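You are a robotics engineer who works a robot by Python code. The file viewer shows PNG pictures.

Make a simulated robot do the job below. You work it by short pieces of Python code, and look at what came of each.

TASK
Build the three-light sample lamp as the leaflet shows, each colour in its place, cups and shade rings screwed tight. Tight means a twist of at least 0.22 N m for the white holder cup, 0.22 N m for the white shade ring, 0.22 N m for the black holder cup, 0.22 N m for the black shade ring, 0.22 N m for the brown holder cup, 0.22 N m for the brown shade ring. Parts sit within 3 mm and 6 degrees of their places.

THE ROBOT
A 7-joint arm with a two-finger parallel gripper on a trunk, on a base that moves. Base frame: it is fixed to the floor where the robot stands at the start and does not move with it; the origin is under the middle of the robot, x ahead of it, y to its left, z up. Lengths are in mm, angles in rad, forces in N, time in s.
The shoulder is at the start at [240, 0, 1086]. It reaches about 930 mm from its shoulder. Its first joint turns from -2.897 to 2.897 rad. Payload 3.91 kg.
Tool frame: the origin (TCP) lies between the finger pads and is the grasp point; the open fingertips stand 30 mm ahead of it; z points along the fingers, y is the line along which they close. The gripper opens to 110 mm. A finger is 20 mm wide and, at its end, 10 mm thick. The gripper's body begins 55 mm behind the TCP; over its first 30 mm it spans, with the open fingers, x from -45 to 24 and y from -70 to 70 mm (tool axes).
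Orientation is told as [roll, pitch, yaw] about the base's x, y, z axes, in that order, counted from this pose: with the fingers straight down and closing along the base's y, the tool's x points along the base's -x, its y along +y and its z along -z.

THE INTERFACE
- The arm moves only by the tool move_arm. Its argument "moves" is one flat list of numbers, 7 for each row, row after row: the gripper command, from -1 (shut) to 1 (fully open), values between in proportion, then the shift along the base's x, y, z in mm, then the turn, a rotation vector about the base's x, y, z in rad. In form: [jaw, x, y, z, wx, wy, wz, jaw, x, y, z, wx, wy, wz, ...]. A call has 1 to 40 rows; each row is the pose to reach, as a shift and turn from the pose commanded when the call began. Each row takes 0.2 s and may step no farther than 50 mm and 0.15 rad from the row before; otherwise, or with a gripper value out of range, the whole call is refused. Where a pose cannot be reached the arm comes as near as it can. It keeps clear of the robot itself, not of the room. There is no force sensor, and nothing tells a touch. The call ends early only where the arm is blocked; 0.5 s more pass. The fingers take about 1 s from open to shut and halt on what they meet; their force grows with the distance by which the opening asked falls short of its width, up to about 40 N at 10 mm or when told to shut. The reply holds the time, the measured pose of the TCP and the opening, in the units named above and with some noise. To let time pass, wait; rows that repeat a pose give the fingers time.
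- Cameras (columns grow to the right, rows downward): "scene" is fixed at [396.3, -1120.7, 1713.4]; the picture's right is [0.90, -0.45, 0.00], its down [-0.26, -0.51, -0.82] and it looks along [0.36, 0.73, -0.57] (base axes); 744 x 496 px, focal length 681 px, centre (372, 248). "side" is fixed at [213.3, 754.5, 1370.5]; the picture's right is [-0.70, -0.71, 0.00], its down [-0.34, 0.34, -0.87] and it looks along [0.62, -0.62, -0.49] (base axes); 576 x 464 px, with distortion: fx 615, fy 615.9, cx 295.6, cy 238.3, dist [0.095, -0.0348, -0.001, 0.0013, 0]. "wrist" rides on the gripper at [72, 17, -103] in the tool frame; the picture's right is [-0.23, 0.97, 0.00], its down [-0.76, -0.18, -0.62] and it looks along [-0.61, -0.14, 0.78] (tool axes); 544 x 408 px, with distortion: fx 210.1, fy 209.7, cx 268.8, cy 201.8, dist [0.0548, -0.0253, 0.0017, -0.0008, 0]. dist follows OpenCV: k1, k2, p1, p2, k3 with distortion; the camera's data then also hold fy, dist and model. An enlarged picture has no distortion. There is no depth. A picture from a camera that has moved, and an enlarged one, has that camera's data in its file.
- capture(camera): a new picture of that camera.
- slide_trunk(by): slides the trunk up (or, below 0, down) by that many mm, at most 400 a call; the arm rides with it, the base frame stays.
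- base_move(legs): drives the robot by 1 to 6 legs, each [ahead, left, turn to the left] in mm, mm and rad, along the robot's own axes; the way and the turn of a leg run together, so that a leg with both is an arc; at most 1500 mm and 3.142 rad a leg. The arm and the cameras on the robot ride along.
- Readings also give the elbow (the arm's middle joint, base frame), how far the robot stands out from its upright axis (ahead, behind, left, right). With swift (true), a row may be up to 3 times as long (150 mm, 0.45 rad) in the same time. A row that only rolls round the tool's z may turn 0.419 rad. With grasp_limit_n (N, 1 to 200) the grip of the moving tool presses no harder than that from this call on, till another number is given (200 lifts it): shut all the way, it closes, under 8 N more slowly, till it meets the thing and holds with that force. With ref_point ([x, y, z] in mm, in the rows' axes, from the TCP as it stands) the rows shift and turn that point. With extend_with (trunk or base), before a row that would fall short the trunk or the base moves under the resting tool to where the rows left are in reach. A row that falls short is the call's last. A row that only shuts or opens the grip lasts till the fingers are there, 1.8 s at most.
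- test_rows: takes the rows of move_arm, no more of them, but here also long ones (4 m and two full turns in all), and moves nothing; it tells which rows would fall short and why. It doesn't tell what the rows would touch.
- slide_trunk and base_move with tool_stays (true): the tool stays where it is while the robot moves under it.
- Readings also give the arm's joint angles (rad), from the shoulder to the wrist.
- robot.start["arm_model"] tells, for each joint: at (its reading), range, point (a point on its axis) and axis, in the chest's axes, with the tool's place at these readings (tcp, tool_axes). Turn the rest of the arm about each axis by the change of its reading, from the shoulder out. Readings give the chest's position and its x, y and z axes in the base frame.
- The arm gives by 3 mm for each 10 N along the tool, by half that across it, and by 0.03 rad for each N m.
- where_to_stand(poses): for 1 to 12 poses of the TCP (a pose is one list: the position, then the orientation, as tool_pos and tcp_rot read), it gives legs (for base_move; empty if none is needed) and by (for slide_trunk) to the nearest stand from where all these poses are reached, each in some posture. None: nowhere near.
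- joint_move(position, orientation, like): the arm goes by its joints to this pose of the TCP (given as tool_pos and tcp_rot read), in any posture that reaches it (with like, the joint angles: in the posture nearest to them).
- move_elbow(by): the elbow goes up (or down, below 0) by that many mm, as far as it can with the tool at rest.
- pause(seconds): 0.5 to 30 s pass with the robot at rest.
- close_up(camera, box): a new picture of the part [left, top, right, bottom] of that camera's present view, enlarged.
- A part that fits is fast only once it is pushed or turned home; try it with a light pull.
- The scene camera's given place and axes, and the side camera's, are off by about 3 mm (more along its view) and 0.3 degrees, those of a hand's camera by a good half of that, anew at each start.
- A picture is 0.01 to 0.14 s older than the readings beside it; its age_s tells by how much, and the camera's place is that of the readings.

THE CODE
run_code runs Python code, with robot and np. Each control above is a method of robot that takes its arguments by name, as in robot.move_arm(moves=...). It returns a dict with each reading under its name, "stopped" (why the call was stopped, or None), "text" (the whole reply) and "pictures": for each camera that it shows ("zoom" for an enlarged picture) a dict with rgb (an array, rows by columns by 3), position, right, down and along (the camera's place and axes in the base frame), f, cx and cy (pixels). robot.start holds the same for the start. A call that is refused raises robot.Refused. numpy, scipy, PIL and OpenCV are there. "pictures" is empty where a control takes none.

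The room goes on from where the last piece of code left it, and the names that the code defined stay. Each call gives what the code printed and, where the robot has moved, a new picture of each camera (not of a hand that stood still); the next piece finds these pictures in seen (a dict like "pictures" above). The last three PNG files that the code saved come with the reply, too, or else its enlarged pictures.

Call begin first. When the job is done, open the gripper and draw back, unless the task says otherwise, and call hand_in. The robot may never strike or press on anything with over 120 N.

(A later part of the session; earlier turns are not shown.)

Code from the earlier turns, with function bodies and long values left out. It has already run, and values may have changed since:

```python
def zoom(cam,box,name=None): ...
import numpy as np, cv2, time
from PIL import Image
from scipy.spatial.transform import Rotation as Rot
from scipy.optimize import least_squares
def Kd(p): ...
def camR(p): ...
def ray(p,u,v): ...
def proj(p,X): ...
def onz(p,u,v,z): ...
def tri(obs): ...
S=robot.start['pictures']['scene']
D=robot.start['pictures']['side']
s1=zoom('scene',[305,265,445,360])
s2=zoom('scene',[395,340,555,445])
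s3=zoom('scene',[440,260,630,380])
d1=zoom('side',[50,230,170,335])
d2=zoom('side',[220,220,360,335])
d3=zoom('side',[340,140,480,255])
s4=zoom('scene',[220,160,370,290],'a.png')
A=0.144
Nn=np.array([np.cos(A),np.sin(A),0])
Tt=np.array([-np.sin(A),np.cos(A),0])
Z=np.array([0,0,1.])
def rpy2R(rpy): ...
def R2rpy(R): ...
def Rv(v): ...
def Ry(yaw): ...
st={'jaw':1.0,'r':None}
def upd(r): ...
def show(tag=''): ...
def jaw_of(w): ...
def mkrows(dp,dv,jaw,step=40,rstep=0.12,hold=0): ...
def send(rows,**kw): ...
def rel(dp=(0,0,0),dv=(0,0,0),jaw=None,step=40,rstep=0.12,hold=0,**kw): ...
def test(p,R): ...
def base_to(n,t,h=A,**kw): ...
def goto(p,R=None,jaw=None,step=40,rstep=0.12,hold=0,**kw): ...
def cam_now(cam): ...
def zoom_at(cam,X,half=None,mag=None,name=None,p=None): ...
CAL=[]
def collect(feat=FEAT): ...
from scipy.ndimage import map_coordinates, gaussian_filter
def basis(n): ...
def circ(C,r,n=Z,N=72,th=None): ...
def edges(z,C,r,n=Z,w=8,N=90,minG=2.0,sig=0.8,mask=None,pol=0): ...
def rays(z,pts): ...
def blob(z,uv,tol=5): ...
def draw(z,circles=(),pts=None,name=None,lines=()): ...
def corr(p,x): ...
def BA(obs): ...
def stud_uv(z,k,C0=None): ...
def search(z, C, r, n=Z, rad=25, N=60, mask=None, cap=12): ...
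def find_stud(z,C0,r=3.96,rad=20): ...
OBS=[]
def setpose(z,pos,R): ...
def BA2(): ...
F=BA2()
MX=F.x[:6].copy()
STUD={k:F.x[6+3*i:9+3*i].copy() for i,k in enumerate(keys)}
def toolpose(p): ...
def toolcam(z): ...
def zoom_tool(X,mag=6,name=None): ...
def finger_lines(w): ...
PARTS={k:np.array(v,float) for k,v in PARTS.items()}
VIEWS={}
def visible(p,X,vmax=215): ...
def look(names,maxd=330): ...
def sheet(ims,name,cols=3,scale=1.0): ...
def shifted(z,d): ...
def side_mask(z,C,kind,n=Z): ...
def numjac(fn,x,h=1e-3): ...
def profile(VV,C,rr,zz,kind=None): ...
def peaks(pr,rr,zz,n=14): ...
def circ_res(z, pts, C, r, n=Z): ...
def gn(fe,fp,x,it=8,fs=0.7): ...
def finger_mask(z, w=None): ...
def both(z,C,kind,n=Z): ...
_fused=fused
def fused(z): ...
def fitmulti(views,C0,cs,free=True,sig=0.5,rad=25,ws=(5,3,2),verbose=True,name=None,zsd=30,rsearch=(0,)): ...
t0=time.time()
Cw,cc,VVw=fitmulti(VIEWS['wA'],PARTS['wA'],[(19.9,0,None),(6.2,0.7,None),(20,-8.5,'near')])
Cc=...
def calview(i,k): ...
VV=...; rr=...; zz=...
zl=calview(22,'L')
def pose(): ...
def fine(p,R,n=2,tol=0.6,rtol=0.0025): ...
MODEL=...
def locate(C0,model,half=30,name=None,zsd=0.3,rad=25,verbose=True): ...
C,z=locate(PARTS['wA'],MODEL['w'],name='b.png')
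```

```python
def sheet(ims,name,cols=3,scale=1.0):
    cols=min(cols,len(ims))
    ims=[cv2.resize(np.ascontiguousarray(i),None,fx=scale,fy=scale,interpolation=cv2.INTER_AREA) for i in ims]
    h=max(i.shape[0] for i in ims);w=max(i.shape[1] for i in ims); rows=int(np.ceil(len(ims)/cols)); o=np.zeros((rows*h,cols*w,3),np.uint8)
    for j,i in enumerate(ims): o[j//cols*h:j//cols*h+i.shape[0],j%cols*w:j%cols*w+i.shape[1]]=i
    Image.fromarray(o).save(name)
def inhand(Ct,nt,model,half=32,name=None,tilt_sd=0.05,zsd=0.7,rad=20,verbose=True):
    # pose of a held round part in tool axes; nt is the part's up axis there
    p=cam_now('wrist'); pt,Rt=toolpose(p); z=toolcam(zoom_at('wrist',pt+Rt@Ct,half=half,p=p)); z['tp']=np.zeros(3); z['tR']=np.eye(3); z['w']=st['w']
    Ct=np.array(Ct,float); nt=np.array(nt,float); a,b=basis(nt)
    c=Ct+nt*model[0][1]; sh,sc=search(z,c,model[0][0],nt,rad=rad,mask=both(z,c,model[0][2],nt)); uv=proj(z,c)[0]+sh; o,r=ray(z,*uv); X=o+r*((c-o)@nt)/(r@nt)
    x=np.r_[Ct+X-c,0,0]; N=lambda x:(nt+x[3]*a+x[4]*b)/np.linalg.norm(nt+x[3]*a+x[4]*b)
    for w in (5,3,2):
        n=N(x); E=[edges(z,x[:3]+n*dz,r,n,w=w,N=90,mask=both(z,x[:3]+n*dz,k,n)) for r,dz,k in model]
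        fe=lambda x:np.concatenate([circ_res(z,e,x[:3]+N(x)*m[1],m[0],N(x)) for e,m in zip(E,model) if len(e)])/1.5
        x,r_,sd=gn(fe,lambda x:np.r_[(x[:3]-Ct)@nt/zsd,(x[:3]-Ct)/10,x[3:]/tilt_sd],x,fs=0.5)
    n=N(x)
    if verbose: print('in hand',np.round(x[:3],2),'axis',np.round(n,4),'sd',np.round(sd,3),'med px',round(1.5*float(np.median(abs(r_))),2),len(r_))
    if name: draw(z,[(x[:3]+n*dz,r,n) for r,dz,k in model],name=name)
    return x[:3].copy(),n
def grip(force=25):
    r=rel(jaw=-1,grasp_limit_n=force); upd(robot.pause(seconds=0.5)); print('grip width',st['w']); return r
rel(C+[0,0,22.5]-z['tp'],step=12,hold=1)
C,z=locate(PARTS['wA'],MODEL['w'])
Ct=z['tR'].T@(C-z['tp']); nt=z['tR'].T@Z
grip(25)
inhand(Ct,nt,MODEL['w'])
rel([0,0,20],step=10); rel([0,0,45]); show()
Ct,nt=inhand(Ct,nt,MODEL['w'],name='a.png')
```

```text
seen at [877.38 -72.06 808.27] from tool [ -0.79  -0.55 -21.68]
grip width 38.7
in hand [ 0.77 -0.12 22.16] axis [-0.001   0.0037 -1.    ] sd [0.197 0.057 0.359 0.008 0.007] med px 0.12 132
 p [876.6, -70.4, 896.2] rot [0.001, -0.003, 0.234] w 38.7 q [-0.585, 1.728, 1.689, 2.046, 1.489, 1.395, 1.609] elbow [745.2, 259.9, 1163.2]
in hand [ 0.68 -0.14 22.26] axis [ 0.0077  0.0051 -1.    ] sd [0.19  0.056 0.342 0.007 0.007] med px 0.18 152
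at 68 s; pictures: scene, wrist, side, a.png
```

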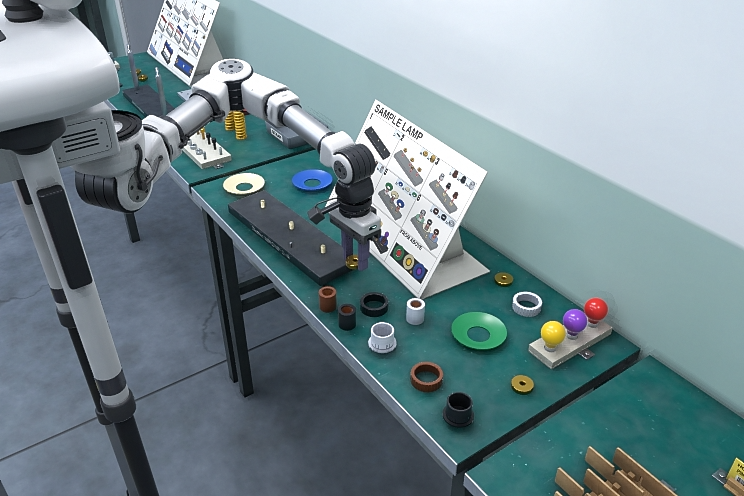

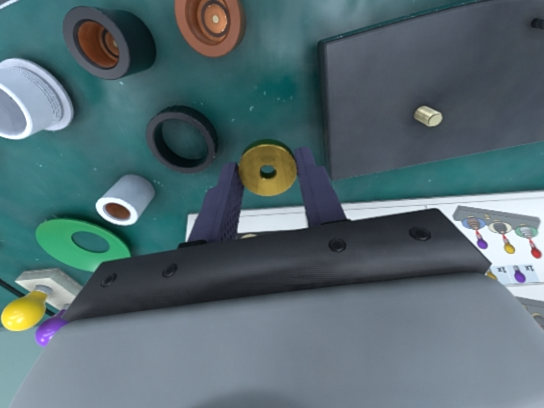

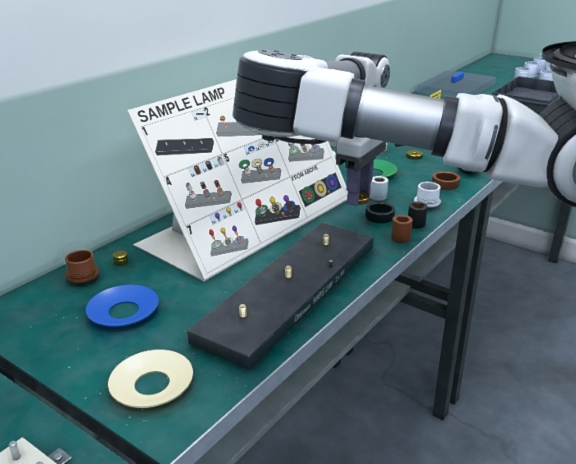

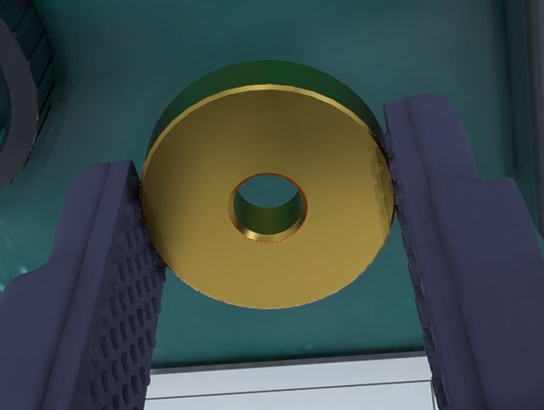

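```python
LM={k:(STUD[k],[(3.96,0,None)],8) for k in 'LMR'}; LM['P']=(STUD['P'],[(1.98,0,None)],8)
HELD={'Ct':Ct,'nt':nt,'occ':[(20,0.7),(20,-9)]}
def held_mask(z):
    if not HELD: return lambda X:True
    o=z['position']; n=z['tR']@HELD['nt']; C=z['tp']+z['tR']@HELD['Ct']
    def m(X):
        d=X-o
        for oc in HELD['occ']:
            r,dz=oc[:2]; ri=oc[2] if len(oc)>2 else -9
            t=((C+n*dz-o)@n)/(d@n)
            if 0<t<1 and ri-1<np.linalg.norm(o+t*d-C-n*dz)<r+1: return False
        return True
    return m
def localize(lms=None,name=None,verbose=True,extra=None):
    p=cam_now('wrist'); pf=fused(p); hm=held_mask(pf); fm=finger_mask(pf); items=[]
    for k in (lms or LM):
        C,model,half=LM[k]
        if not visible(p,C,vmax=235): continue
        mk=[]
        for r,dz,kind in model:
            sm=side_mask(pf,C+Z*dz,kind) if not callable(kind) else (lambda X,kind=kind:kind(X,pf))
            mk.append((lambda X,sm=sm:hm(X) and fm(X) and (sm is None or sm(X))))
        if sum(mk[0](X) for X in circ(C+Z*model[0][1],model[0][0],N=24))<(16 if model[0][0]<6 else 6): continue
        z=fused(zoom_at('wrist',C,half=half,p=p)); items.append((k,z,C,model,mk))
    if not items: print('no landmark'); return pf['tp'],pf['tR']
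    def cam(z,x):
        R=Rv(x[3:]); return setpose(z,pf['tp']+x[:3]+R@(z['position']-pf['tp']),R@camR(z).T)
    # coarse
    sh=[]
    for k,z,C,model,mk in items:
        z['_g']=gaussian_filter(z['rgb'].astype(np.float32),(0.8,0.8,0))
        s,sc=search(z,C+Z*model[0][1],model[0][0],rad=16,mask=mk[0]); sh.append(proj(z,C+Z*model[0][1])[0]+s)
    fp=lambda x:np.r_[x[:3]/0.6,x[3:]/0.0008]
    x,r_,sd=gn(lambda x:np.concatenate([proj(cam(z,x),C+Z*m[0][1])[0]-uv for (k,z,C,m,mk),uv in zip(items,sh)]),fp,np.zeros(6),fs=1.5)
    for w in (3,2):
        E=[[edges(cam(z,x),C+Z*dz,r,w=w,N=48,mask=mm) for (r,dz,_),mm in zip(model,mk)] for k,z,C,model,mk in items]
        fe=lambda x:np.concatenate([circ_res(cam(z,x),e,C+Z*m[1],m[0]) for (k,z,C,model,mk),Es in zip(items,E) for e,m in zip(Es,model) if len(e)])/2
        x,r_,sd=gn(fe,fp,x,fs=0.4)
    if name: sheet([draw(cam(z,x),[(C+Z*dz,r) for r,dz,_ in model]) for k,z,C,model,mk in items],name,cols=2,scale=1 if len(items)<3 else 0.7)
    tp=pf['tp']+x[:3]; tR=Rv(x[3:])@pf['tR']
    if verbose: print('loc',[i[0] for i in items],'corr',np.round(x[:3],2),'sd',np.round(sd[:3],2),'med px',round(2*float(np.median(abs(r_))),2),end=' | ')
    return tp,tR
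def align(target,lms=None,n=3,tol=0.3,name=None,level=True,dzref=0):
    # bring the held part's point (dzref along its axis) to target, its axis upright
    for i in range(n+1):
        tp,tR=localize(lms,name=name); ax=tR@HELD['nt']; P=tp+tR@HELD['Ct']+ax*dzref; e=np.array(target)-P; dv=np.cross(ax,Z)
        print('err',np.round(e,2),'tilt',np.round(dv[:2],4))
        if (np.linalg.norm(e[:2])<tol and abs(e[2])<1 and (np.linalg.norm(dv)<0.005 or not level)) or i==n: break
        if not level or np.linalg.norm(dv)<0.003: dv=dv*0
        rel(e,dv,hold=1,ref_point=[float(v) for v in P-tp],step=20)
    return e
HELD['nt']=np.array([0.003,0.003,-1]); HELD['Ct']=np.array([0.72,-0.12,22.2])
goto([793,288,896],Ry(0.237)); show()
align(np.r_[STUD['L'][:2],845.3+9+4],name='a.png')
```

```text
p [792.5, 286.6, 897.6] rot [-0.005, 0.003, 0.23] w 38.7 q [-1.522, 1.742, 1.695, 2.124, 1.482, 1.375, 2.475] elbow [457.8, 408.7, 1168.2]
loc ['M', 'P'] corr [ 0.42 -0.51 -0.43] sd [0.18 0.19 0.24] med px 0.25 | err [  0.29   2.32 -15.96] tilt [0.0075 0.0021]
loc ['M'] corr [-0.74 -0.49 -0.15] sd [0.3  0.35 0.39] med px 0.15 | err [ 0.56 -0.51  0.4 ] tilt [-0.0051 -0.0008]
loc ['M'] corr [ 0.02 -0.27  0.21] sd [0.3  0.35 0.39] med px 0.1 | err [-0.65 -0.15  0.41] tilt [ 0.0028 -0.0047]
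loc ['M'] corr [-0.94 -0.7  -0.16] sd [0.3  0.34 0.39] med px 0.19 | err [ 0.19  0.88 -0.41] tilt [0.0016 0.0075]
at 73 s; pictures: scene, wrist, side, a.png
```

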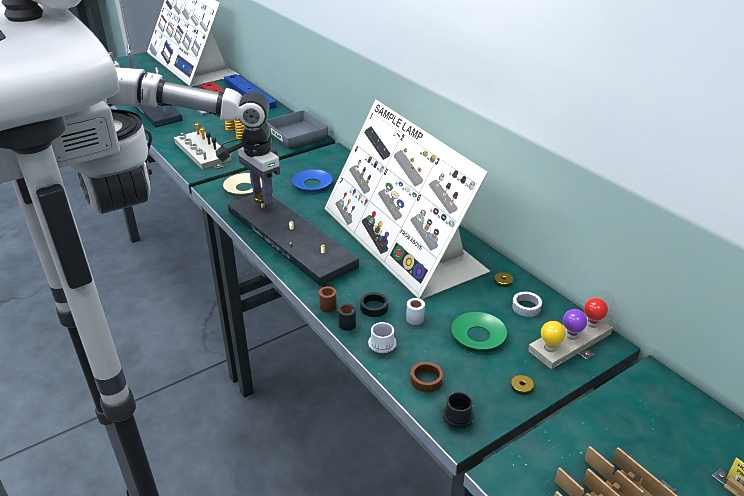

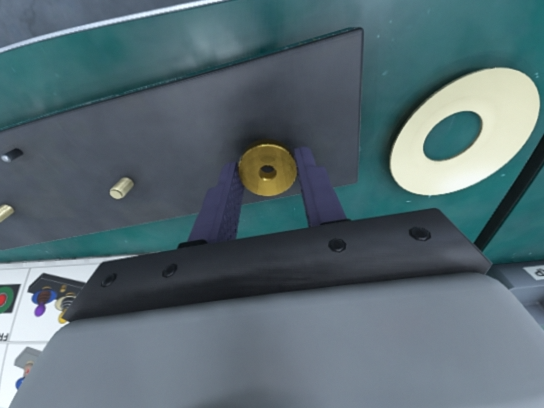

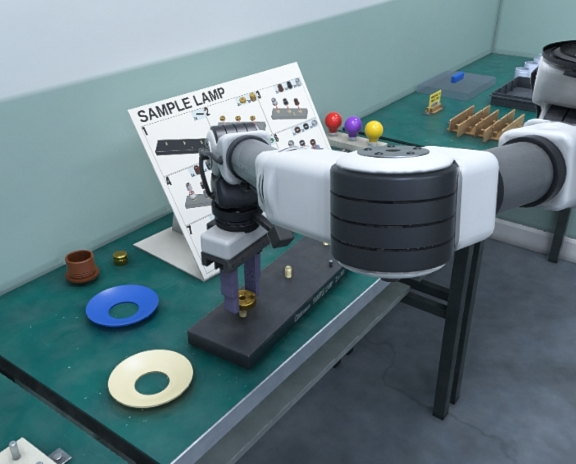

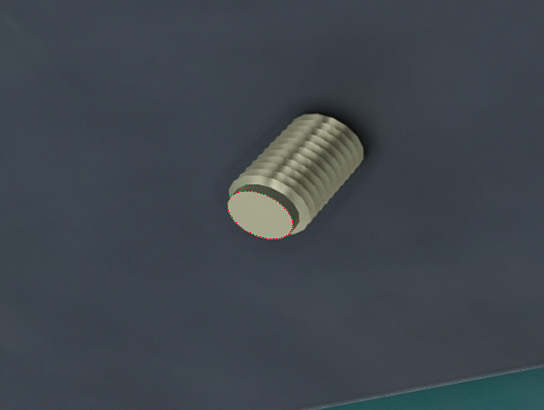

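```python
e=align(np.r_[STUD['L'][:2],845.3+9+4],level=False,n=2,tol=0.4)
zs=zoom_at('side',STUD['L']+[0,0,5],mag=6,name='a.png'); zc=zoom_at('scene',STUD['L']+[0,0,5],mag=6,name='b.png')
```

```text
loc ['M'] corr [-0.94 -0.7  -0.16] sd [0.3  0.34 0.39] med px 0.19 | err [ 0.19  0.88 -0.41] tilt [0.0016 0.0075]
loc ['M'] corr [-0.63 -0.28 -0.25] sd [0.3  0.35 0.39] med px 0.12 | err [-0.63  0.26  0.95] tilt [0.0015 0.0065]
loc ['M'] corr [-0.25 -0.81  0.47] sd [0.3  0.35 0.39] med px 0.14 | err [ 0.12 -1.38 -0.38] tilt [0.0005 0.0069]
at 74 s; pictures: scene, wrist, side, a.png, b.png
```

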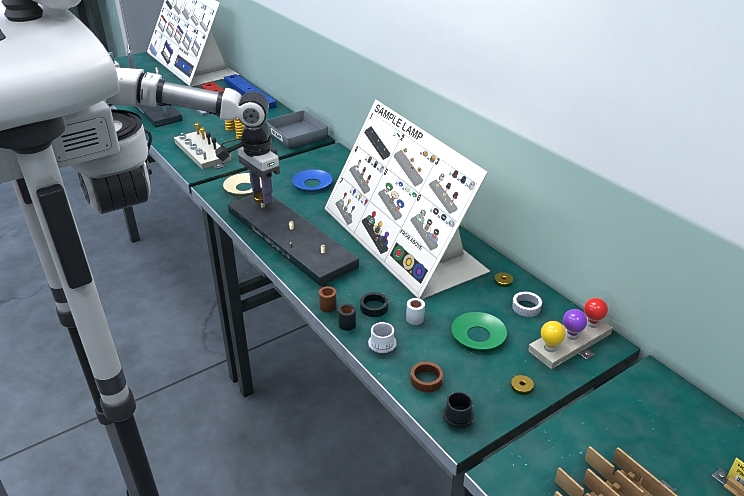

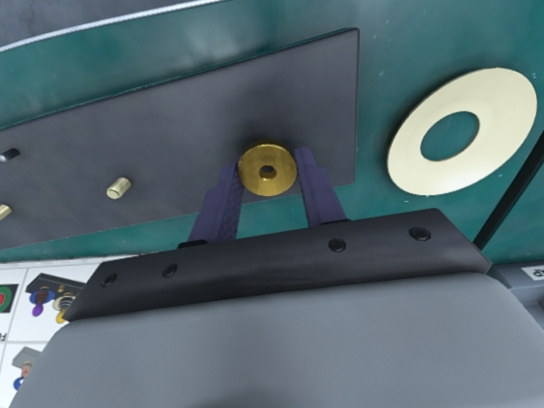

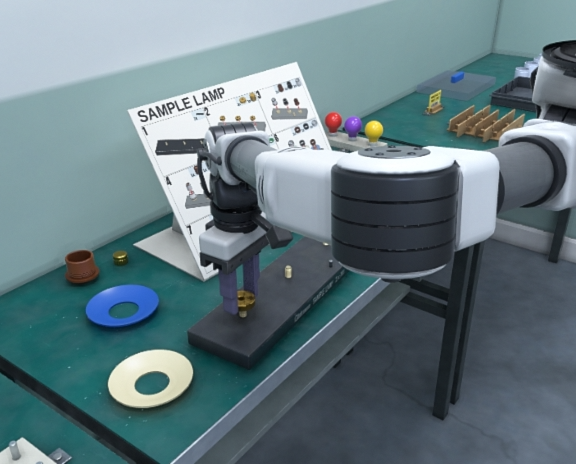

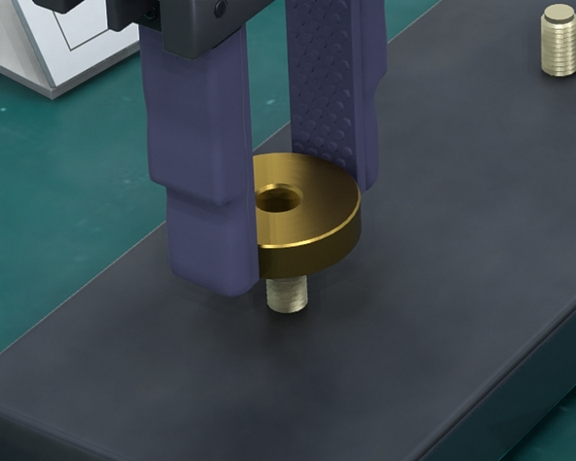

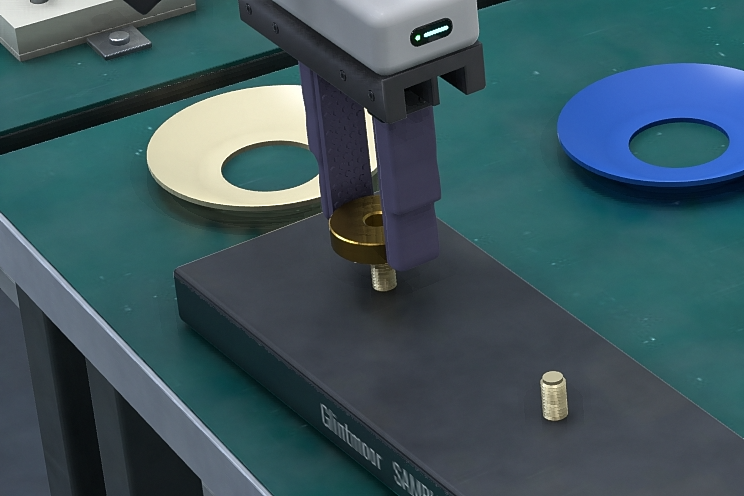

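```python
def visible(p,X,vmax=215,marg=14):
    c=(np.array(X)-p['position'])@camR(p).T
    if c[2]<30 or np.hypot(c[0],c[1])/c[2]>1.5: return False
    u,v=proj(p,X)[0]; return marg<u<544-marg and marg<v<vmax+(272-u)*0.13
def where(lms=None,dzref=0,name=None):
    tp,tR=localize(lms,name=name); ax=tR@HELD['nt']; P=tp+tR@HELD['Ct']+ax*dzref; print('part at',np.round(P,2),'tilt',np.round(ax[:2],4)); return P
rel([0.1,-1.0,-2],step=3,hold=1); P=where(); print(STUD['L'])
rel([0,0,-7],step=2,hold=1); P=where()
zoom_tool(HELD['Ct'],name='a.png')
```

```text
loc ['M'] corr [-1.09 -0.47 -0.41] sd [0.3  0.35 0.39] med px 0.15 | part at [792.56 287.9  857.22] tilt [-0.0067 -0.0003]
[792.6845 287.7687 845.3316]
loc ['M'] corr [-0.01 -0.25  0.2 ] sd [0.31 0.35 0.37] med px 0.13 | part at [792.27 287.29 850.  ] tilt [-0.007  -0.0012]
at 75 s; pictures: scene, wrist, side, a.png
```

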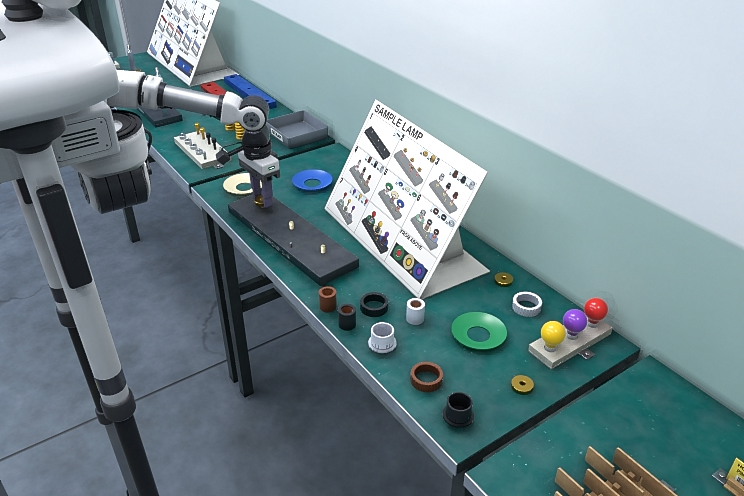

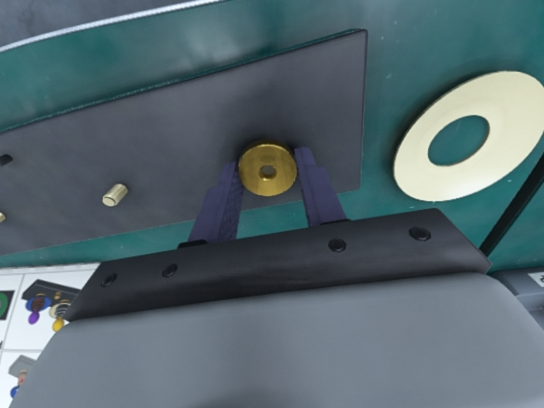

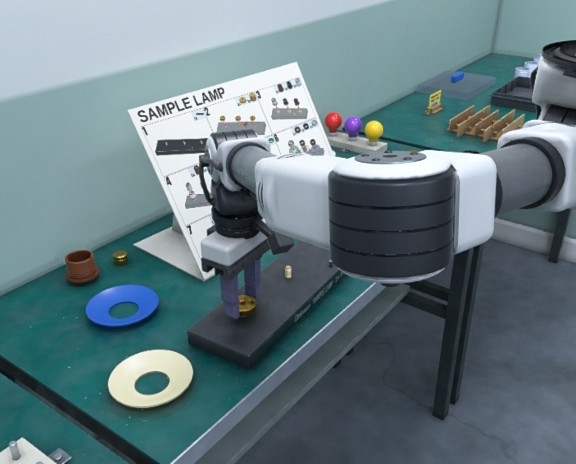

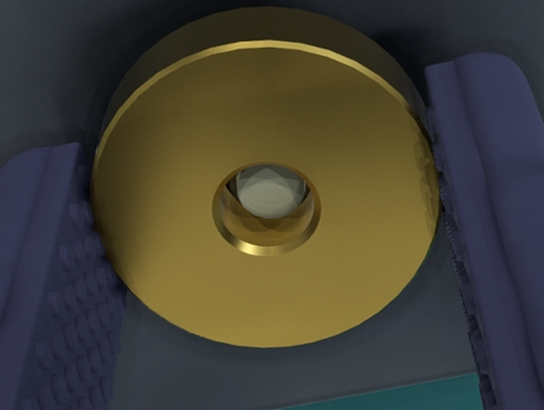

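```python
rel([0.2,0.2,-13],step=3,hold=1); P=where()
def release(w,up=40,step=15):
    rel(jaw=jaw_of(w)); upd(robot.pause(seconds=0.5)); HELD.clear()
    rel([0,0,up],step=step)
release(56,45); show()
tp,tR=localize(['M','P'])
C,z=locate(np.r_[STUD['L'][:2],836.7],MODEL['w'][:1],name='a.png'); print(C-z['tp']+tp)
```

```text
loc ['L', 'M'] corr [-0.23 -0.51 -0.3 ] sd [0.09 0.05 0.12] med px 0.22 | part at [792.77 287.25 836.82] tilt [-0.007   0.0008]
 p [793.6, 288.2, 904.4] rot [0.0, -0.003, 0.235] w 55.9 q [-1.525, 1.758, 1.682, 2.126, 1.473, 1.377, 2.473] elbow [457.9, 405.4, 1171.5]
loc ['M', 'P'] corr [-0.28 -0.8  -0.07] sd [0.18 0.19 0.25] med px 0.26 | seen at [793.42 287.99 836.61] from tool [ -0.28  -0.07 -67.34]
[793.1416 287.1943 836.5404]
at 79 s; pictures: scene, wrist, side, a.png
```

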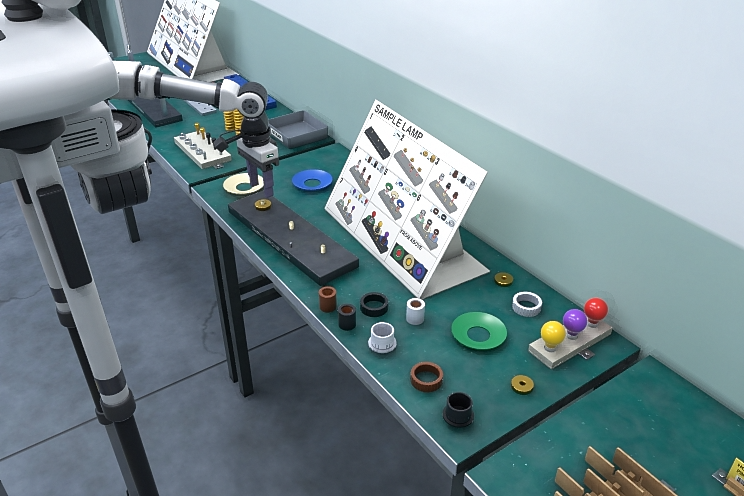

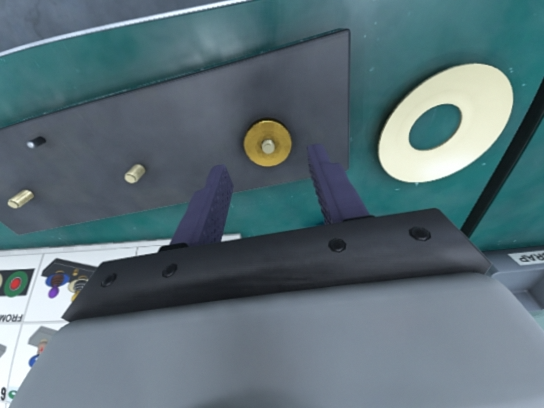

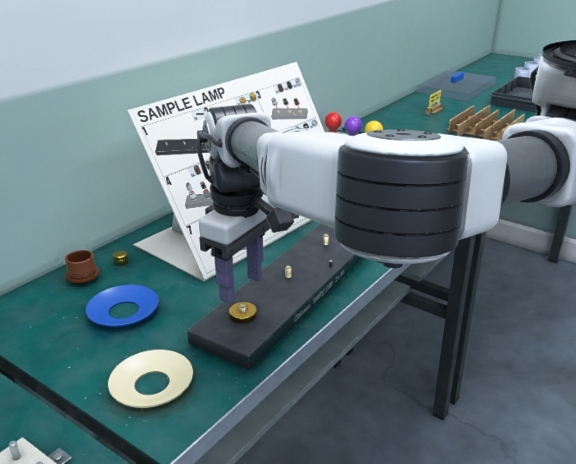

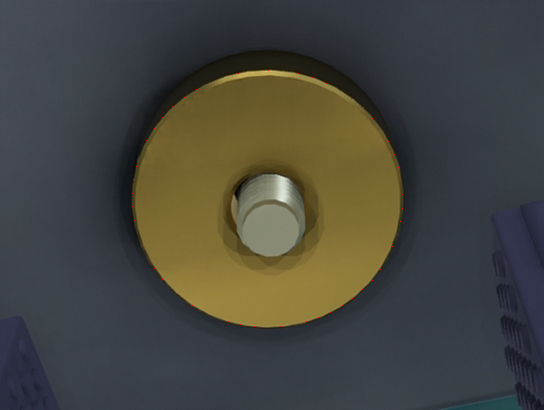

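```python
def line_pts(p,us,v0,v1):
    g=gaussian_filter(p['rgb'].astype(float),(0.7,1.5,0)); out=[]
    for u in us:
        a,b=int(v0(u)),int(v1(u)); a=max(a,1); col=g[a:b,u]; d=np.linalg.norm(col[2:]-col[:-2],axis=1); j=d.argmax(); w=np.maximum(d[max(0,j-2):j+3]-0.5*d[j],0)
        out.append((u,a+1+(w*np.arange(max(0,j-2),max(0,j-2)+len(w))).sum()/w.sum()))
    return out
ls=line_pts(S,[260,300,340,520,580,640,700,735],lambda u:(u-223)*0.506-10,lambda u:(u-223)*0.506+10)
ld=line_pts(D,[5,30,60,90,320,360,400,440],lambda u:105-u*0.175-12,lambda u:105-u*0.175+12)
print(np.round(ls,1).T,np.round(ld,1).T)
def res(x):
    out=[]
    for p,L in((S,ls),(D,ld)):
        for u,v in L:
            o,r=ray(p,u,v); nn=np.array([np.cos(x[2]),np.sin(x[2]),0]); X=o+r*(x[0]-o@nn)/(r@nn); out.append(X[2]-x[1])
    return out
fw=least_squares(res,[1220,1050,0.144],loss='soft_l1'); print('wall',fw.x,np.round(fw.fun,1))
zoom('scene',[470,155,530,195],'a.png'); 
la=zoom('scene',[455,225,545,300],'b.png'); lb=zoom('side',[100,95,230,290],'c.png')
```

```text
[[260.  300.  340.  520.  580.  640.  700.  735. ]
 [ 23.2  34.2  53.5 141.7 171.  202.  234.4 251.1]] [[  5.   30.   60.   90.  320.  360.  400.  440. ]
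 [ 99.5  92.9  85.9  79.   57.2  37.5  24.   17.3]]
wall [1220.5581 1050.9911    0.1605] [-10.5  20.   22.   26.1  27.3  25.1  20.8  22.1  44.7  45.5  45.1  44.5 -45.1 -29.5 -29.2 -51.3]
at 79 s; pictures: a.png, b.png, c.png
```

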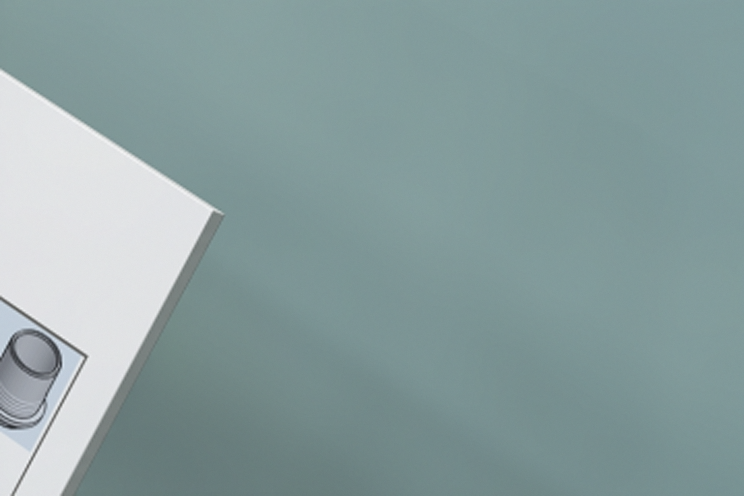

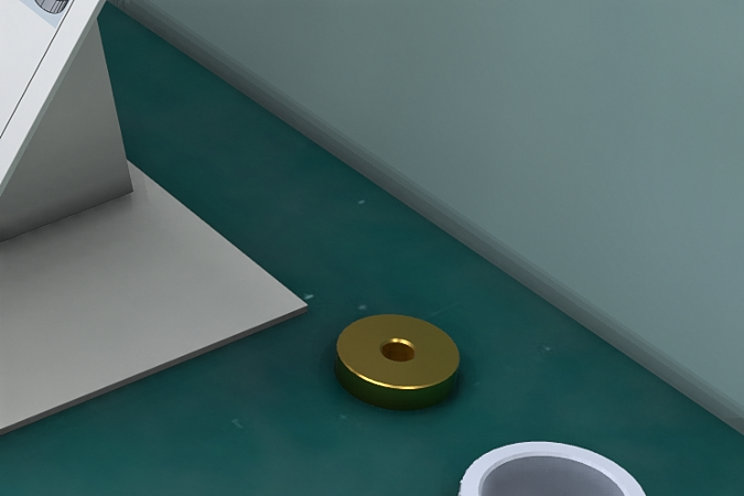

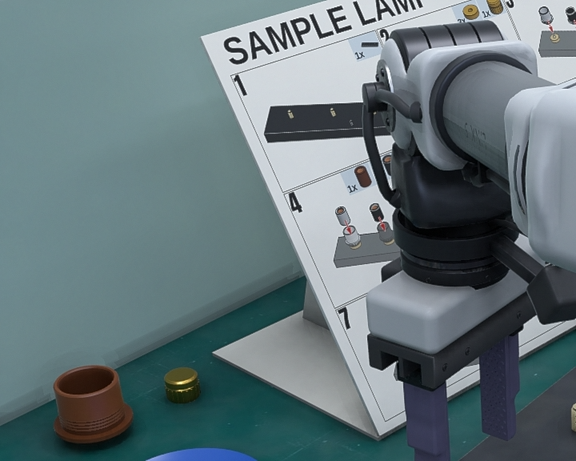

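```python
def calfixed(items):
    sh=[]
    for z,C,r in items:
        s,sc=search(z,C,r,rad=30); uv=proj(z,C)[0]+s; Cx=onz(z,uv[0],uv[1],C[2])
        for w in (3,2):
            e=edges(z,Cx,r,w=w,N=48); x,_,_=gn(lambda x:circ_res(z,e,[x[0],x[1],C[2]],r),lambda x:(x-Cx[:2])/5,Cx[:2],fs=0.4); Cx=np.r_[x,C[2]]
        sh.append(proj(z,Cx)[0])
    fe=lambda x:np.concatenate([proj(corr(z,x),C)[0]-uv for (z,C,r),uv in zip(items,sh)])
    x,r_,sd=gn(fe,lambda x:np.r_[x[:3]/3,x[3:]/0.005],np.zeros(6),fs=1.5); print(x,np.round(r_,1)); return x
def its(zs,zp):
    return [(zs,STUD[k],3.96) for k in 'LMR']+[(zp,PARTS[k],12.33) for k in ['sBr','sBk','sWh']]+[(zp,PARTS['wA'],19.85),(zp,PARTS['cWh']+[0,0,0.6],20.5)][:1]
XS=calfixed(its(s4,s1)); XD=calfixed(its(d2,d3))
Sc=corr(S,XS); Dc=corr(D,XD)
ls=line_pts(S,[300,340,520,580,640,700,735],lambda u:34.2+(u-300)*0.497-8,lambda u:34.2+(u-300)*0.497+8)
ld=line_pts(D,[5,30,60,90,200,260,320,360],lambda u:100.5-u*0.24-7,lambda u:100.5-u*0.24+7)
def res(x):
    out=[]
    for p,L in ((Sc,ls),(Dc,ld)):
        for u,v in L:
            o,r=ray(p,u,v); nn=np.array([np.cos(x[2]),np.sin(x[2]),0]); X=o+r*(x[0]-o@nn)/(r@nn); out.append(X[2]-x[1])
    return out
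fw=least_squares(res,[1220,1050,0.144],loss='soft_l1',x_scale=[1,1,0.001]); print('wall',fw.x,np.round(fw.fun,1))
nt_=lambda X:np.round([X@Nn,X@Tt,X[2]],1)
LEAF=[tri([(Sc,*a),(Dc,*b)])[0] for a,b in [((376,99),(128,110)),((487,172),(297,63)),((421,297),(350,198)),((325,208),(204,280))]]
print([nt_(X) for X in LEAF])
lac=corr(la,XS); lbc=corr(lb,XD)
print('foot corners',nt_(onz(lac,307,306,803)),nt_(onz(lbc,213,353,803)),'table back',nt_(onz(lac,500,275,800)),nt_(onz(lbc,200,340,800)))
PARTS['wC']=onz(lac,398,349,809.5); PARTS['wB']=onz(corr(s2,XS),593,204,809.5); PARTS['rWh']=onz(corr(s3,XS),342,170,820); PARTS['cBk']=onz(corr(s2,XS),301,288,843.5); PARTS['rBr']=onz(corr(s2,XS),148,159,820)
PARTS['cBr']=onz(corr(d1,XD),153,114,843.5); PARTS['knob']=onz(corr(d1,XD),329,105,818)
for k in PARTS: print(k,np.round(PARTS[k],1),nt_(PARTS[k]))
```

```text
[-0.4339 -2.9026  1.5971 -0.0031 -0.0009 -0.0049] [-0.1  0.4  0.1  0.4  0.5  0.5 -0.1 -0.6 -0.3 -0.8  0.7 -0.2 -0.8  0.6]
[ 1.4817 -1.2802  2.6602 -0.0027 -0.0014 -0.0011] [ 0.4 -0.5 -0.1  0.  -0.4  0.5  0.  -0.3 -0.1  0.1 -0.5  0.2  0.8 -0.1]
wall [1195.0379 1101.3459    0.1618] [-0.3 -0.4  1.   0.6  0.1 -0.3 -0.3 -0.1  0.6  0.2  0.1  0.1  0.1 -0.1 -1.5]
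[array([1116.1,  102.9, 1064.4]), array([1092.6, -315.3, 1062.9]), array([ 946.6, -307.5,  804.4]), array([967. , 111.7, 804.1])]
foot corners [1134.4 -318.9  803. ] [1153.7  103.   803. ] table back [1203.6 -340.   800. ] [1182.7   92.3  800. ]
wA [877.6 -73.2 808.8] [ 858.  -198.3  808.8]
sBr [ 797.6 -105.7  841.7] [ 774.2 -219.1  841.7]
sBk [ 810.7 -173.   841.7] [ 777.5 -287.5  841.7]
sWh [ 941.8 -218.   841.4] [ 900.7 -350.8  841.4]
rBk [ 882.1 -149.2  819.8] [ 851.5 -274.3  819.8]
cWh [ 845.6 -258.9  842.9] [ 799.7 -377.5  842.9]
rBr [ 876.7 -376.   820. ] [ 813.7 -497.9  820. ]
wB [1025.4 -463.9  809.5] [ 948.2 -606.2  809.5]
cBk [ 881.7 -475.7  843.5] [ 804.3 -597.3  843.5]
shG [1030.7 -314.7  812. ] [ 974.9 -459.4  812. ]
rWh [1167.  -286.4  820. ] [1113.9 -450.9  820. ]
wC [1176.6 -192.3  809.5] [1136.8 -359.2  809.5]
bY [1119.  -421.6  856. ] [1046.9 -577.8  856. ]
bP [1179.  -412.6  856. ] [1107.6 -577.5  856. ]
bR [1237.7 -401.8  856. ] [1167.2 -575.3  856. ]
cBr [1091.5  385.7  843.5] [1135.5  225.1  843.5]
knob [1091.1  314.7  818. ] [1124.9  154.9  818. ]
shB [964.3 387.7 812. ] [1010.   245.3  812. ]
shC [792.  450.8 812. ] [848.5 332.5 812. ]
at 79 s; pictures: none, as the robot has not moved
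```

```python
AM=robot.start['arm_model']; qa=np.array(AM['at']); PT=np.array(AM['point']); AX=np.array(AM['axis']); AX/=np.linalg.norm(AX,axis=1)[:,None]; QR=np.array(AM['range'])
TA=np.array(AM['tool_axes']).T
def chest(): return np.array(st['r']['chest position'],float),np.array(st['r']['chest axes'],float).T
def fk(q,ch=None):
    cp,cR=ch or chest(); R=cR.copy(); t=cp.copy(); pts=[]; axs=[]
    for i in range(7):
        pts.append(R@PT[i]+t); axs.append(R@AX[i]); Ri=Rv(AX[i]*(q[i]-qa[i])); t=t+R@(PT[i]-Ri@PT[i]); R=R@Ri
    return R@np.array(AM['tcp'])+t,R@TA,np.array(pts),np.array(axs)
def ik(p,R,q0,ch=None,ez=None):
    def res(q):
        P,RR,pts,_=fk(q,ch); return np.r_[P-p,200*Rot.from_matrix(RR@R.T).as_rotvec(),0.3*(q-q0),0 if ez is None else 0.05*(pts[3][2]-ez)]
    f=least_squares(res,np.clip(q0,QR[:,0]+0.03,QR[:,1]-0.03),bounds=(QR[:,0]+0.02,QR[:,1]-0.02)); return f.x,np.linalg.norm(f.fun[:6])
WN=np.array([np.cos(fw.x[2]),np.sin(fw.x[2]),0]); WD=fw.x[0]
def boxpts(lo,hi,n=(3,7,3)):
    return np.array([[x,y,z] for x in np.linspace(lo[0],hi[0],n[0]) for y in np.linspace(lo[1],hi[1],n[1]) for z in np.linspace(lo[2],hi[2],n[2])])
def hand_pts(w):
    return {'body':boxpts([-24,-70,-105],[24,70,-55]),'box':boxpts([-47,-25,-110],[-24,25,-60],(2,3,3)),'cam':boxpts([60,-8,-135],[105,42,-92],(3,3,3)),
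            'fing':np.vstack([boxpts([-10,w/2,-55],[10,w/2+17,3],(2,2,4)),boxpts([-10,-w/2-17,-55],[10,-w/2,3],(2,2,4)),boxpts([-10,w/2,3],[10,w/2+10,30],(2,2,3)),boxpts([-10,-w/2-10,3],[10,-w/2,30],(2,2,3))])}
def d_leaf(X):
    o=LEAF[3]; a=LEAF[2]-o; b=LEAF[0]-o; la_=np.linalg.norm(a); a=a/la_; b=b-a*(a@b); lb_=np.linalg.norm(b); b/=lb_
    e=X-o; return np.linalg.norm(e-np.outer(np.clip(e@a,0,la_),a)-np.outer(np.clip(e@b,0,lb_),b),axis=1)-4
def clearance(q,ch=None,w=60,tool=None):
    P,R,pts,axs=fk(q,ch); out={}
    if tool is not None: P,R=tool
    G={k:(P+v@R.T,0) for k,v in hand_pts(w).items()}
    seg=lambda a,b:np.array([a+(b-a)*s for s in np.linspace(0,1,12)])
    G['flange']=(seg(P+R@[0,0,-125],P+R@[0,0,-190]),48); G['j6']=(seg(pts[5]-axs[5]*20,pts[5]+axs[5]*20),52); G['fore']=(seg(pts[4],pts[5]),48); G['elbow']=(np.vstack([seg(pts[3],pts[4]),seg(pts[3]-axs[3]*20,pts[3]+axs[3]*20)]),68); G['upper']=(seg(pts[1],pts[3]),60)
    L={k:float((d_leaf(X)-r).min()) for k,(X,r) in G.items()}; W={k:float((WD-X@WN-r).min()) for k,(X,r) in G.items()}
    kl=min(L,key=L.get);kw=min(W,key=W.get); return (kl,round(L[kl])),(kw,round(W[kw]))
P,R,pts,axs=fk(st['q']); print(P,st['p'],pts[3],st['r']['elbow'],clearance(st['q']))
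def leanR(udir,lean):
    # wrist and camera lean toward the level direction udir (angle in base axes); the fingers close across it
    yaw=udir-np.pi; u=np.array([np.cos(udir),np.sin(udir),0]); return Rv(np.cross(Z,u)*lean)@Ry(yaw)
def chest_at(n,t,z=1087,h=A):
    c=np.array([np.cos(h),np.sin(h),0]); return n*Nn+t*Tt+140*c+[0,0,z],Rv([0,0,h])
RwC=leanR(A+np.pi+0.72,0.35); pwC=PARTS['wC']+[0,0,-4]-RwC@[4,0,26]
for n,t,zc in [(330,-330,1087),(330,-450,1087),(330,-550,1087),(330,-450,1160),(330,-550,1160),(330,-620,1160)]:
    for ez in (1170,1250,1320):
        ch=chest_at(n,t,zc); q,e=ik(pwC,RwC,st['q'],ch,ez); print(n,t,zc,ez,np.round(q,2),round(e,1),nt_(fk(q,ch)[2][3]),clearance(q,ch,54))
```

```text
[793.8475 287.8314 904.3799] [793.6 288.2 904.4] [ 457.035   403.8149 1174.4547] [457.9, 405.4, 1171.5] (('fing', 142), ('j6', 303))
330 -330 1087 1170 [-0.63  1.84  1.98  1.73  1.72  1.21  1.28] 0.0 [ 873.1 -150.8 1169.9] (('fore', 5), ('body', 21))
330 -330 1087 1250 [-0.44  2.11  2.33  1.73  1.45  0.89  1.27] 0.0 [ 872.7 -217.  1249.6] (('fore', 20), ('body', 21))
330 -330 1087 1320 [-0.39  2.14  2.4   1.73  1.39  0.84  1.28] 0.0 [ 871.8 -231.5 1260.4] (('fore', 23), ('body', 21))
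330 -450 1087 1170 [-0.87  1.84  1.98  1.75  1.74  1.13  1.48] 0.0 [ 821.  -203.1 1169.9] (('fore', 17), ('body', 21))
330 -450 1087 1250 [-0.68  2.11  2.32  1.75  1.48  0.82  1.46] 0.0 [ 836.  -266.6 1249.6] (('fore', 30), ('body', 21))
330 -450 1087 1320 [-0.64  2.14  2.39  1.75  1.43  0.77  1.47] 0.0 [ 838.5 -280.9 1260.7] (('j6', 30), ('body', 21))
330 -550 1087 1170 [-1.02  1.84  2.    1.68  1.71  1.05  1.7 ] 0.0 [ 780.7 -268.  1169.9] (('j6', 26), ('body', 21))
330 -550 1087 1250 [-0.82  2.11  2.37  1.68  1.41  0.73  1.7 ] 0.0 [ 808.2 -331.7 1249.6] (('j6', 26), ('body', 21))
330 -550 1087 1320 [-0.77  2.14  2.45  1.68  1.35  0.68  1.72] 0.0 [ 813.2 -345.2 1259.5] (('j6', 26), ('body', 21))
330 -450 1160 1170 [-0.87  1.64  1.99  1.69  1.93  1.16  1.46] 0.0 [ 827.1 -195.7 1169.9] (('fore', 15), ('body', 21))
330 -450 1160 1250 [-0.71  1.89  2.28  1.69  1.72  0.88  1.37] 0.0 [ 852.1 -242.2 1249.7] (('fore', 25), ('body', 21))
330 -450 1160 1320 [-0.53  2.04  2.55  1.69  1.53  0.66  1.35] 0.1 [ 868.7 -297.7 1295.5] (('j6', 32), ('body', 21))
330 -550 1160 1170 [-1.02  1.64  1.99  1.62  1.9   1.08  1.67] 0.0 [ 785.  -259.3 1169.9] (('j6', 26), ('body', 21))
330 -550 1160 1250 [-0.86  1.89  2.31  1.62  1.67  0.79  1.6 ] 0.0 [ 818.3 -302.8 1249.7] (('j6', 28), ('body', 21))
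330 -550 1160 1320 [-0.7   2.01  2.55  1.62  1.49  0.6   1.59] 0.1 [ 840.4 -346.4 1287.5] (('j6', 28), ('body', 21))
330 -620 1160 1170 [-1.1   1.64  2.    1.53  1.85  1.02  1.85] 0.0 [ 763.  -314.3 1169.9] (('j6', 24), ('body', 21))
330 -620 1160 1250 [-0.92  1.89  2.36  1.53  1.56  0.71  1.8 ] 0.0 [ 802.3 -357.6 1249.7] (('j6', 25), ('body', 21))
330 -620 1160 1320 [-0.8   1.98  2.55  1.53  1.4   0.58  1.82] 0.1 [ 821.6 -387.5 1276.1] (('j6', 24), ('body', 21))
at 79 s; pictures: none, as the robot has not moved
```

```python
def NT(n,t,z): return n*Nn+t*Tt+z*Z
goto(NT(790,100,1000),Ry(0.2),jaw=1.0)
base_to(220,-480); base_to(330,-480); 
upd(robot.slide_trunk(by=30)); upd(robot.move_elbow(by=70)); show(); print(clearance(st['q']))
right=['rBr','wB','cBk','shG','rWh','wC','bY','bP','bR']
for P,y in [(NT(900,-480,960),0.16),(NT(860,-560,930),0.16),(NT(960,-590,960),0.16),(NT(940,-560,940),1.7)]:
    goto(P,Ry(y),rstep=0.14); show(); print(look(right),clearance(st['q']))
```

```text
base [285.3, -442.0, 0.152]
base [395.1, -428.4, 0.15]
 p [944.7, -228.0, 1030.1] rot [0.003, 0.002, 0.197] w 109.5 q [-1.543, 1.941, 1.442, 2.283, 1.208, 1.428, 2.354] elbow [631.0, -54.7, 1273.6]
(('fing', 125), ('j6', 233))
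 p [957.9, -347.2, 960.7] rot [0.001, -0.004, 0.164] w 109.5 q [-1.194, 1.854, 1.606, 2.396, 1.407, 1.339, 1.948] elbow [745.0, -64.2, 1238.7]
['rBr', 'wB', 'cBk', 'shG'] (('body', 157), ('j6', 235))
 p [933.3, -431.1, 928.7] rot [0.006, 0.002, 0.155] w 109.5 q [-0.939, 1.834, 1.695, 2.477, 1.499, 1.293, 1.623] elbow [825.6, -99.6, 1227.7]
['rBr', 'wB', 'cBk', 'shG'] (('elbow', 214), ('j6', 272))
 p [1034.4, -444.7, 960.7] rot [-0.008, 0.005, 0.157] w 109.5 q [-0.799, 1.833, 1.646, 2.15, 1.384, 1.36, 1.812] elbow [867.5, -130.0, 1230.6]
['wB', 'shG', 'bY'] (('elbow', 179), ('j6', 174))
 p [1011.3, -419.1, 939.1] rot [-0.003, -0.005, 1.704] w 109.5 q [-0.876, 1.887, 1.719, 2.241, 1.412, 1.267, 0.267] elbow [844.3, -116.6, 1249.7]
['rBr', 'wB', 'cBk', 'shG', 'bY', 'bP', 'bR'] (('elbow', 196), ('j6', 195))
at 94 s; pictures: scene, wrist, side, 363_zoom.png, 364_zoom.png, 365_zoom.png
```

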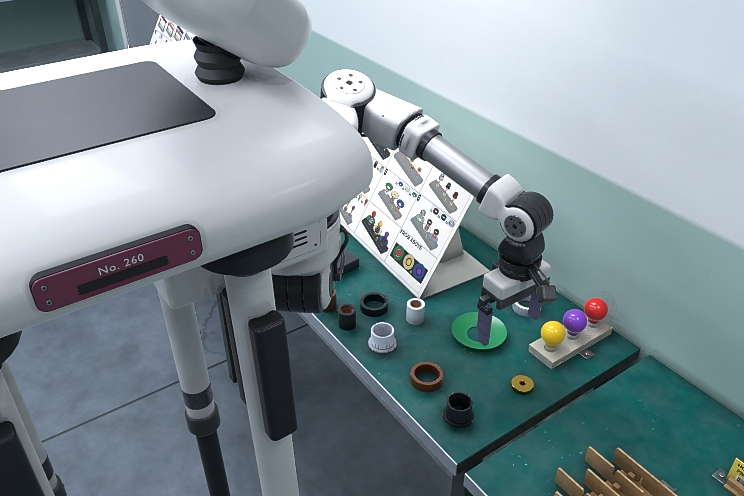

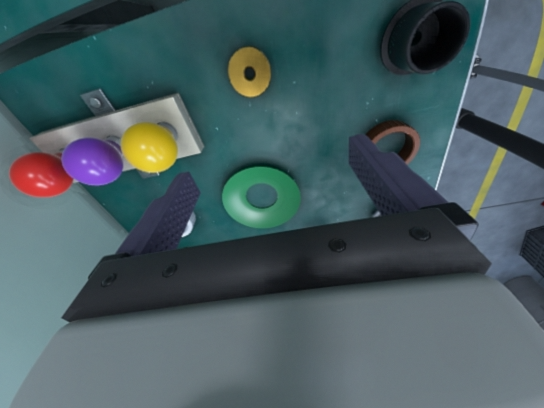

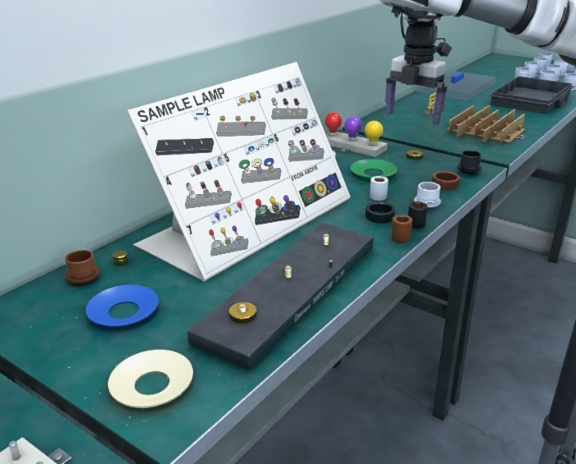

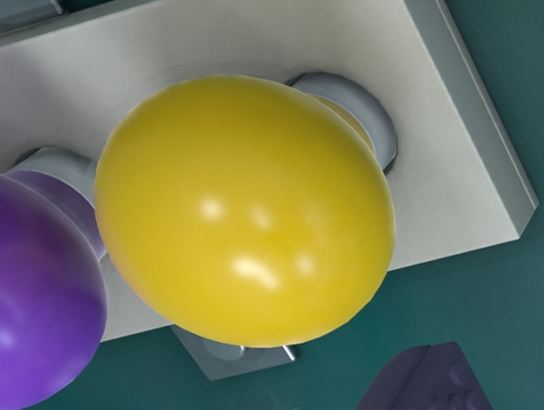

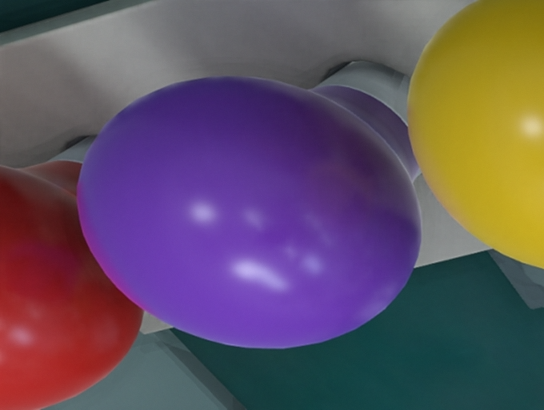

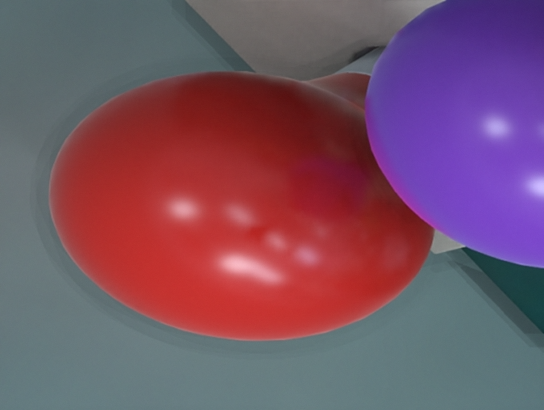

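```python
def pick(key,model,half,yaw,wopen,dz,force=25,hover=35,zsd=0.3):
    C=PARTS[key]; R=Ry(yaw)
    goto(C+[0,0,dz+hover],R,jaw=jaw_of(wopen),rstep=0.14,hold=1)
    tp,tR=pose(); dv=Rot.from_matrix(R@tR.T).as_rotvec()
    C,z=locate(C,model,half,zsd=zsd)
    rel(C+[0,0,dz]-z['tp'],dv*0.6,step=12,hold=1)
    C,z=locate(C,model,half,zsd=zsd); e=C+[0,0,dz]-z['tp']
    if abs(z['tR'].T@e)[:2].max()>1.3 or abs(e[2])>1.3:
        rel(e*0.8,hold=1); C,z=locate(C,model,half,zsd=zsd)
    Ct=z['tR'].T@(C-z['tp']); nt=z['tR'].T@Z
    grip(force); rel([0,0,15],step=8); return Ct,nt
PARTS['wB'],_,_=fitmulti(VIEWS['wB'],PARTS['wB']-[0,0,0.6],MODEL['w'],free=False)
PARTS['wB'][2]=808.8
goto(NT(948,-606,930),Ry(0.9),rstep=0.14)
Ct,nt=pick('wB',MODEL['w'],30,0.2,56,22.5)
rel([0,0,60]); Ct,nt2=inhand(Ct,nt,MODEL['w'],name='a.png',tilt_sd=0.01)
HELD.update(Ct=Ct,nt=nt2,occ=[(20,0.7),(20,-9)]); show()
```

```text
C [1025.01 -464.03  809.08] sd [0.29 0.26 0.42] circles [(19.85, 809.08), (6.15, 809.79)] offs [0.3 0.6 0.3 0.3] med px 0.28 n 428
seen at [1025.24 -464.28  809.12] from tool [  0.86   0.38 -56.5 ]
seen at [1024.87 -464.33  809.22] from tool [ -0.25   0.59 -21.9 ]
grip width 37.9
in hand [ 0.24 -0.09 22.64] axis [ 0.0018 -0.0014 -1.    ] sd [0.172 0.054 0.311 0.006 0.006] med px 0.15 137
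 p [1025.4, -464.1, 907.0] rot [0.001, 0.0, 0.2] w 37.9 q [-0.73, 1.782, 1.756, 2.171, 1.496, 1.302, 1.677] elbow [888.3, -144.2, 1206.0]
at 103 s; pictures: scene, wrist, side, a.png
```

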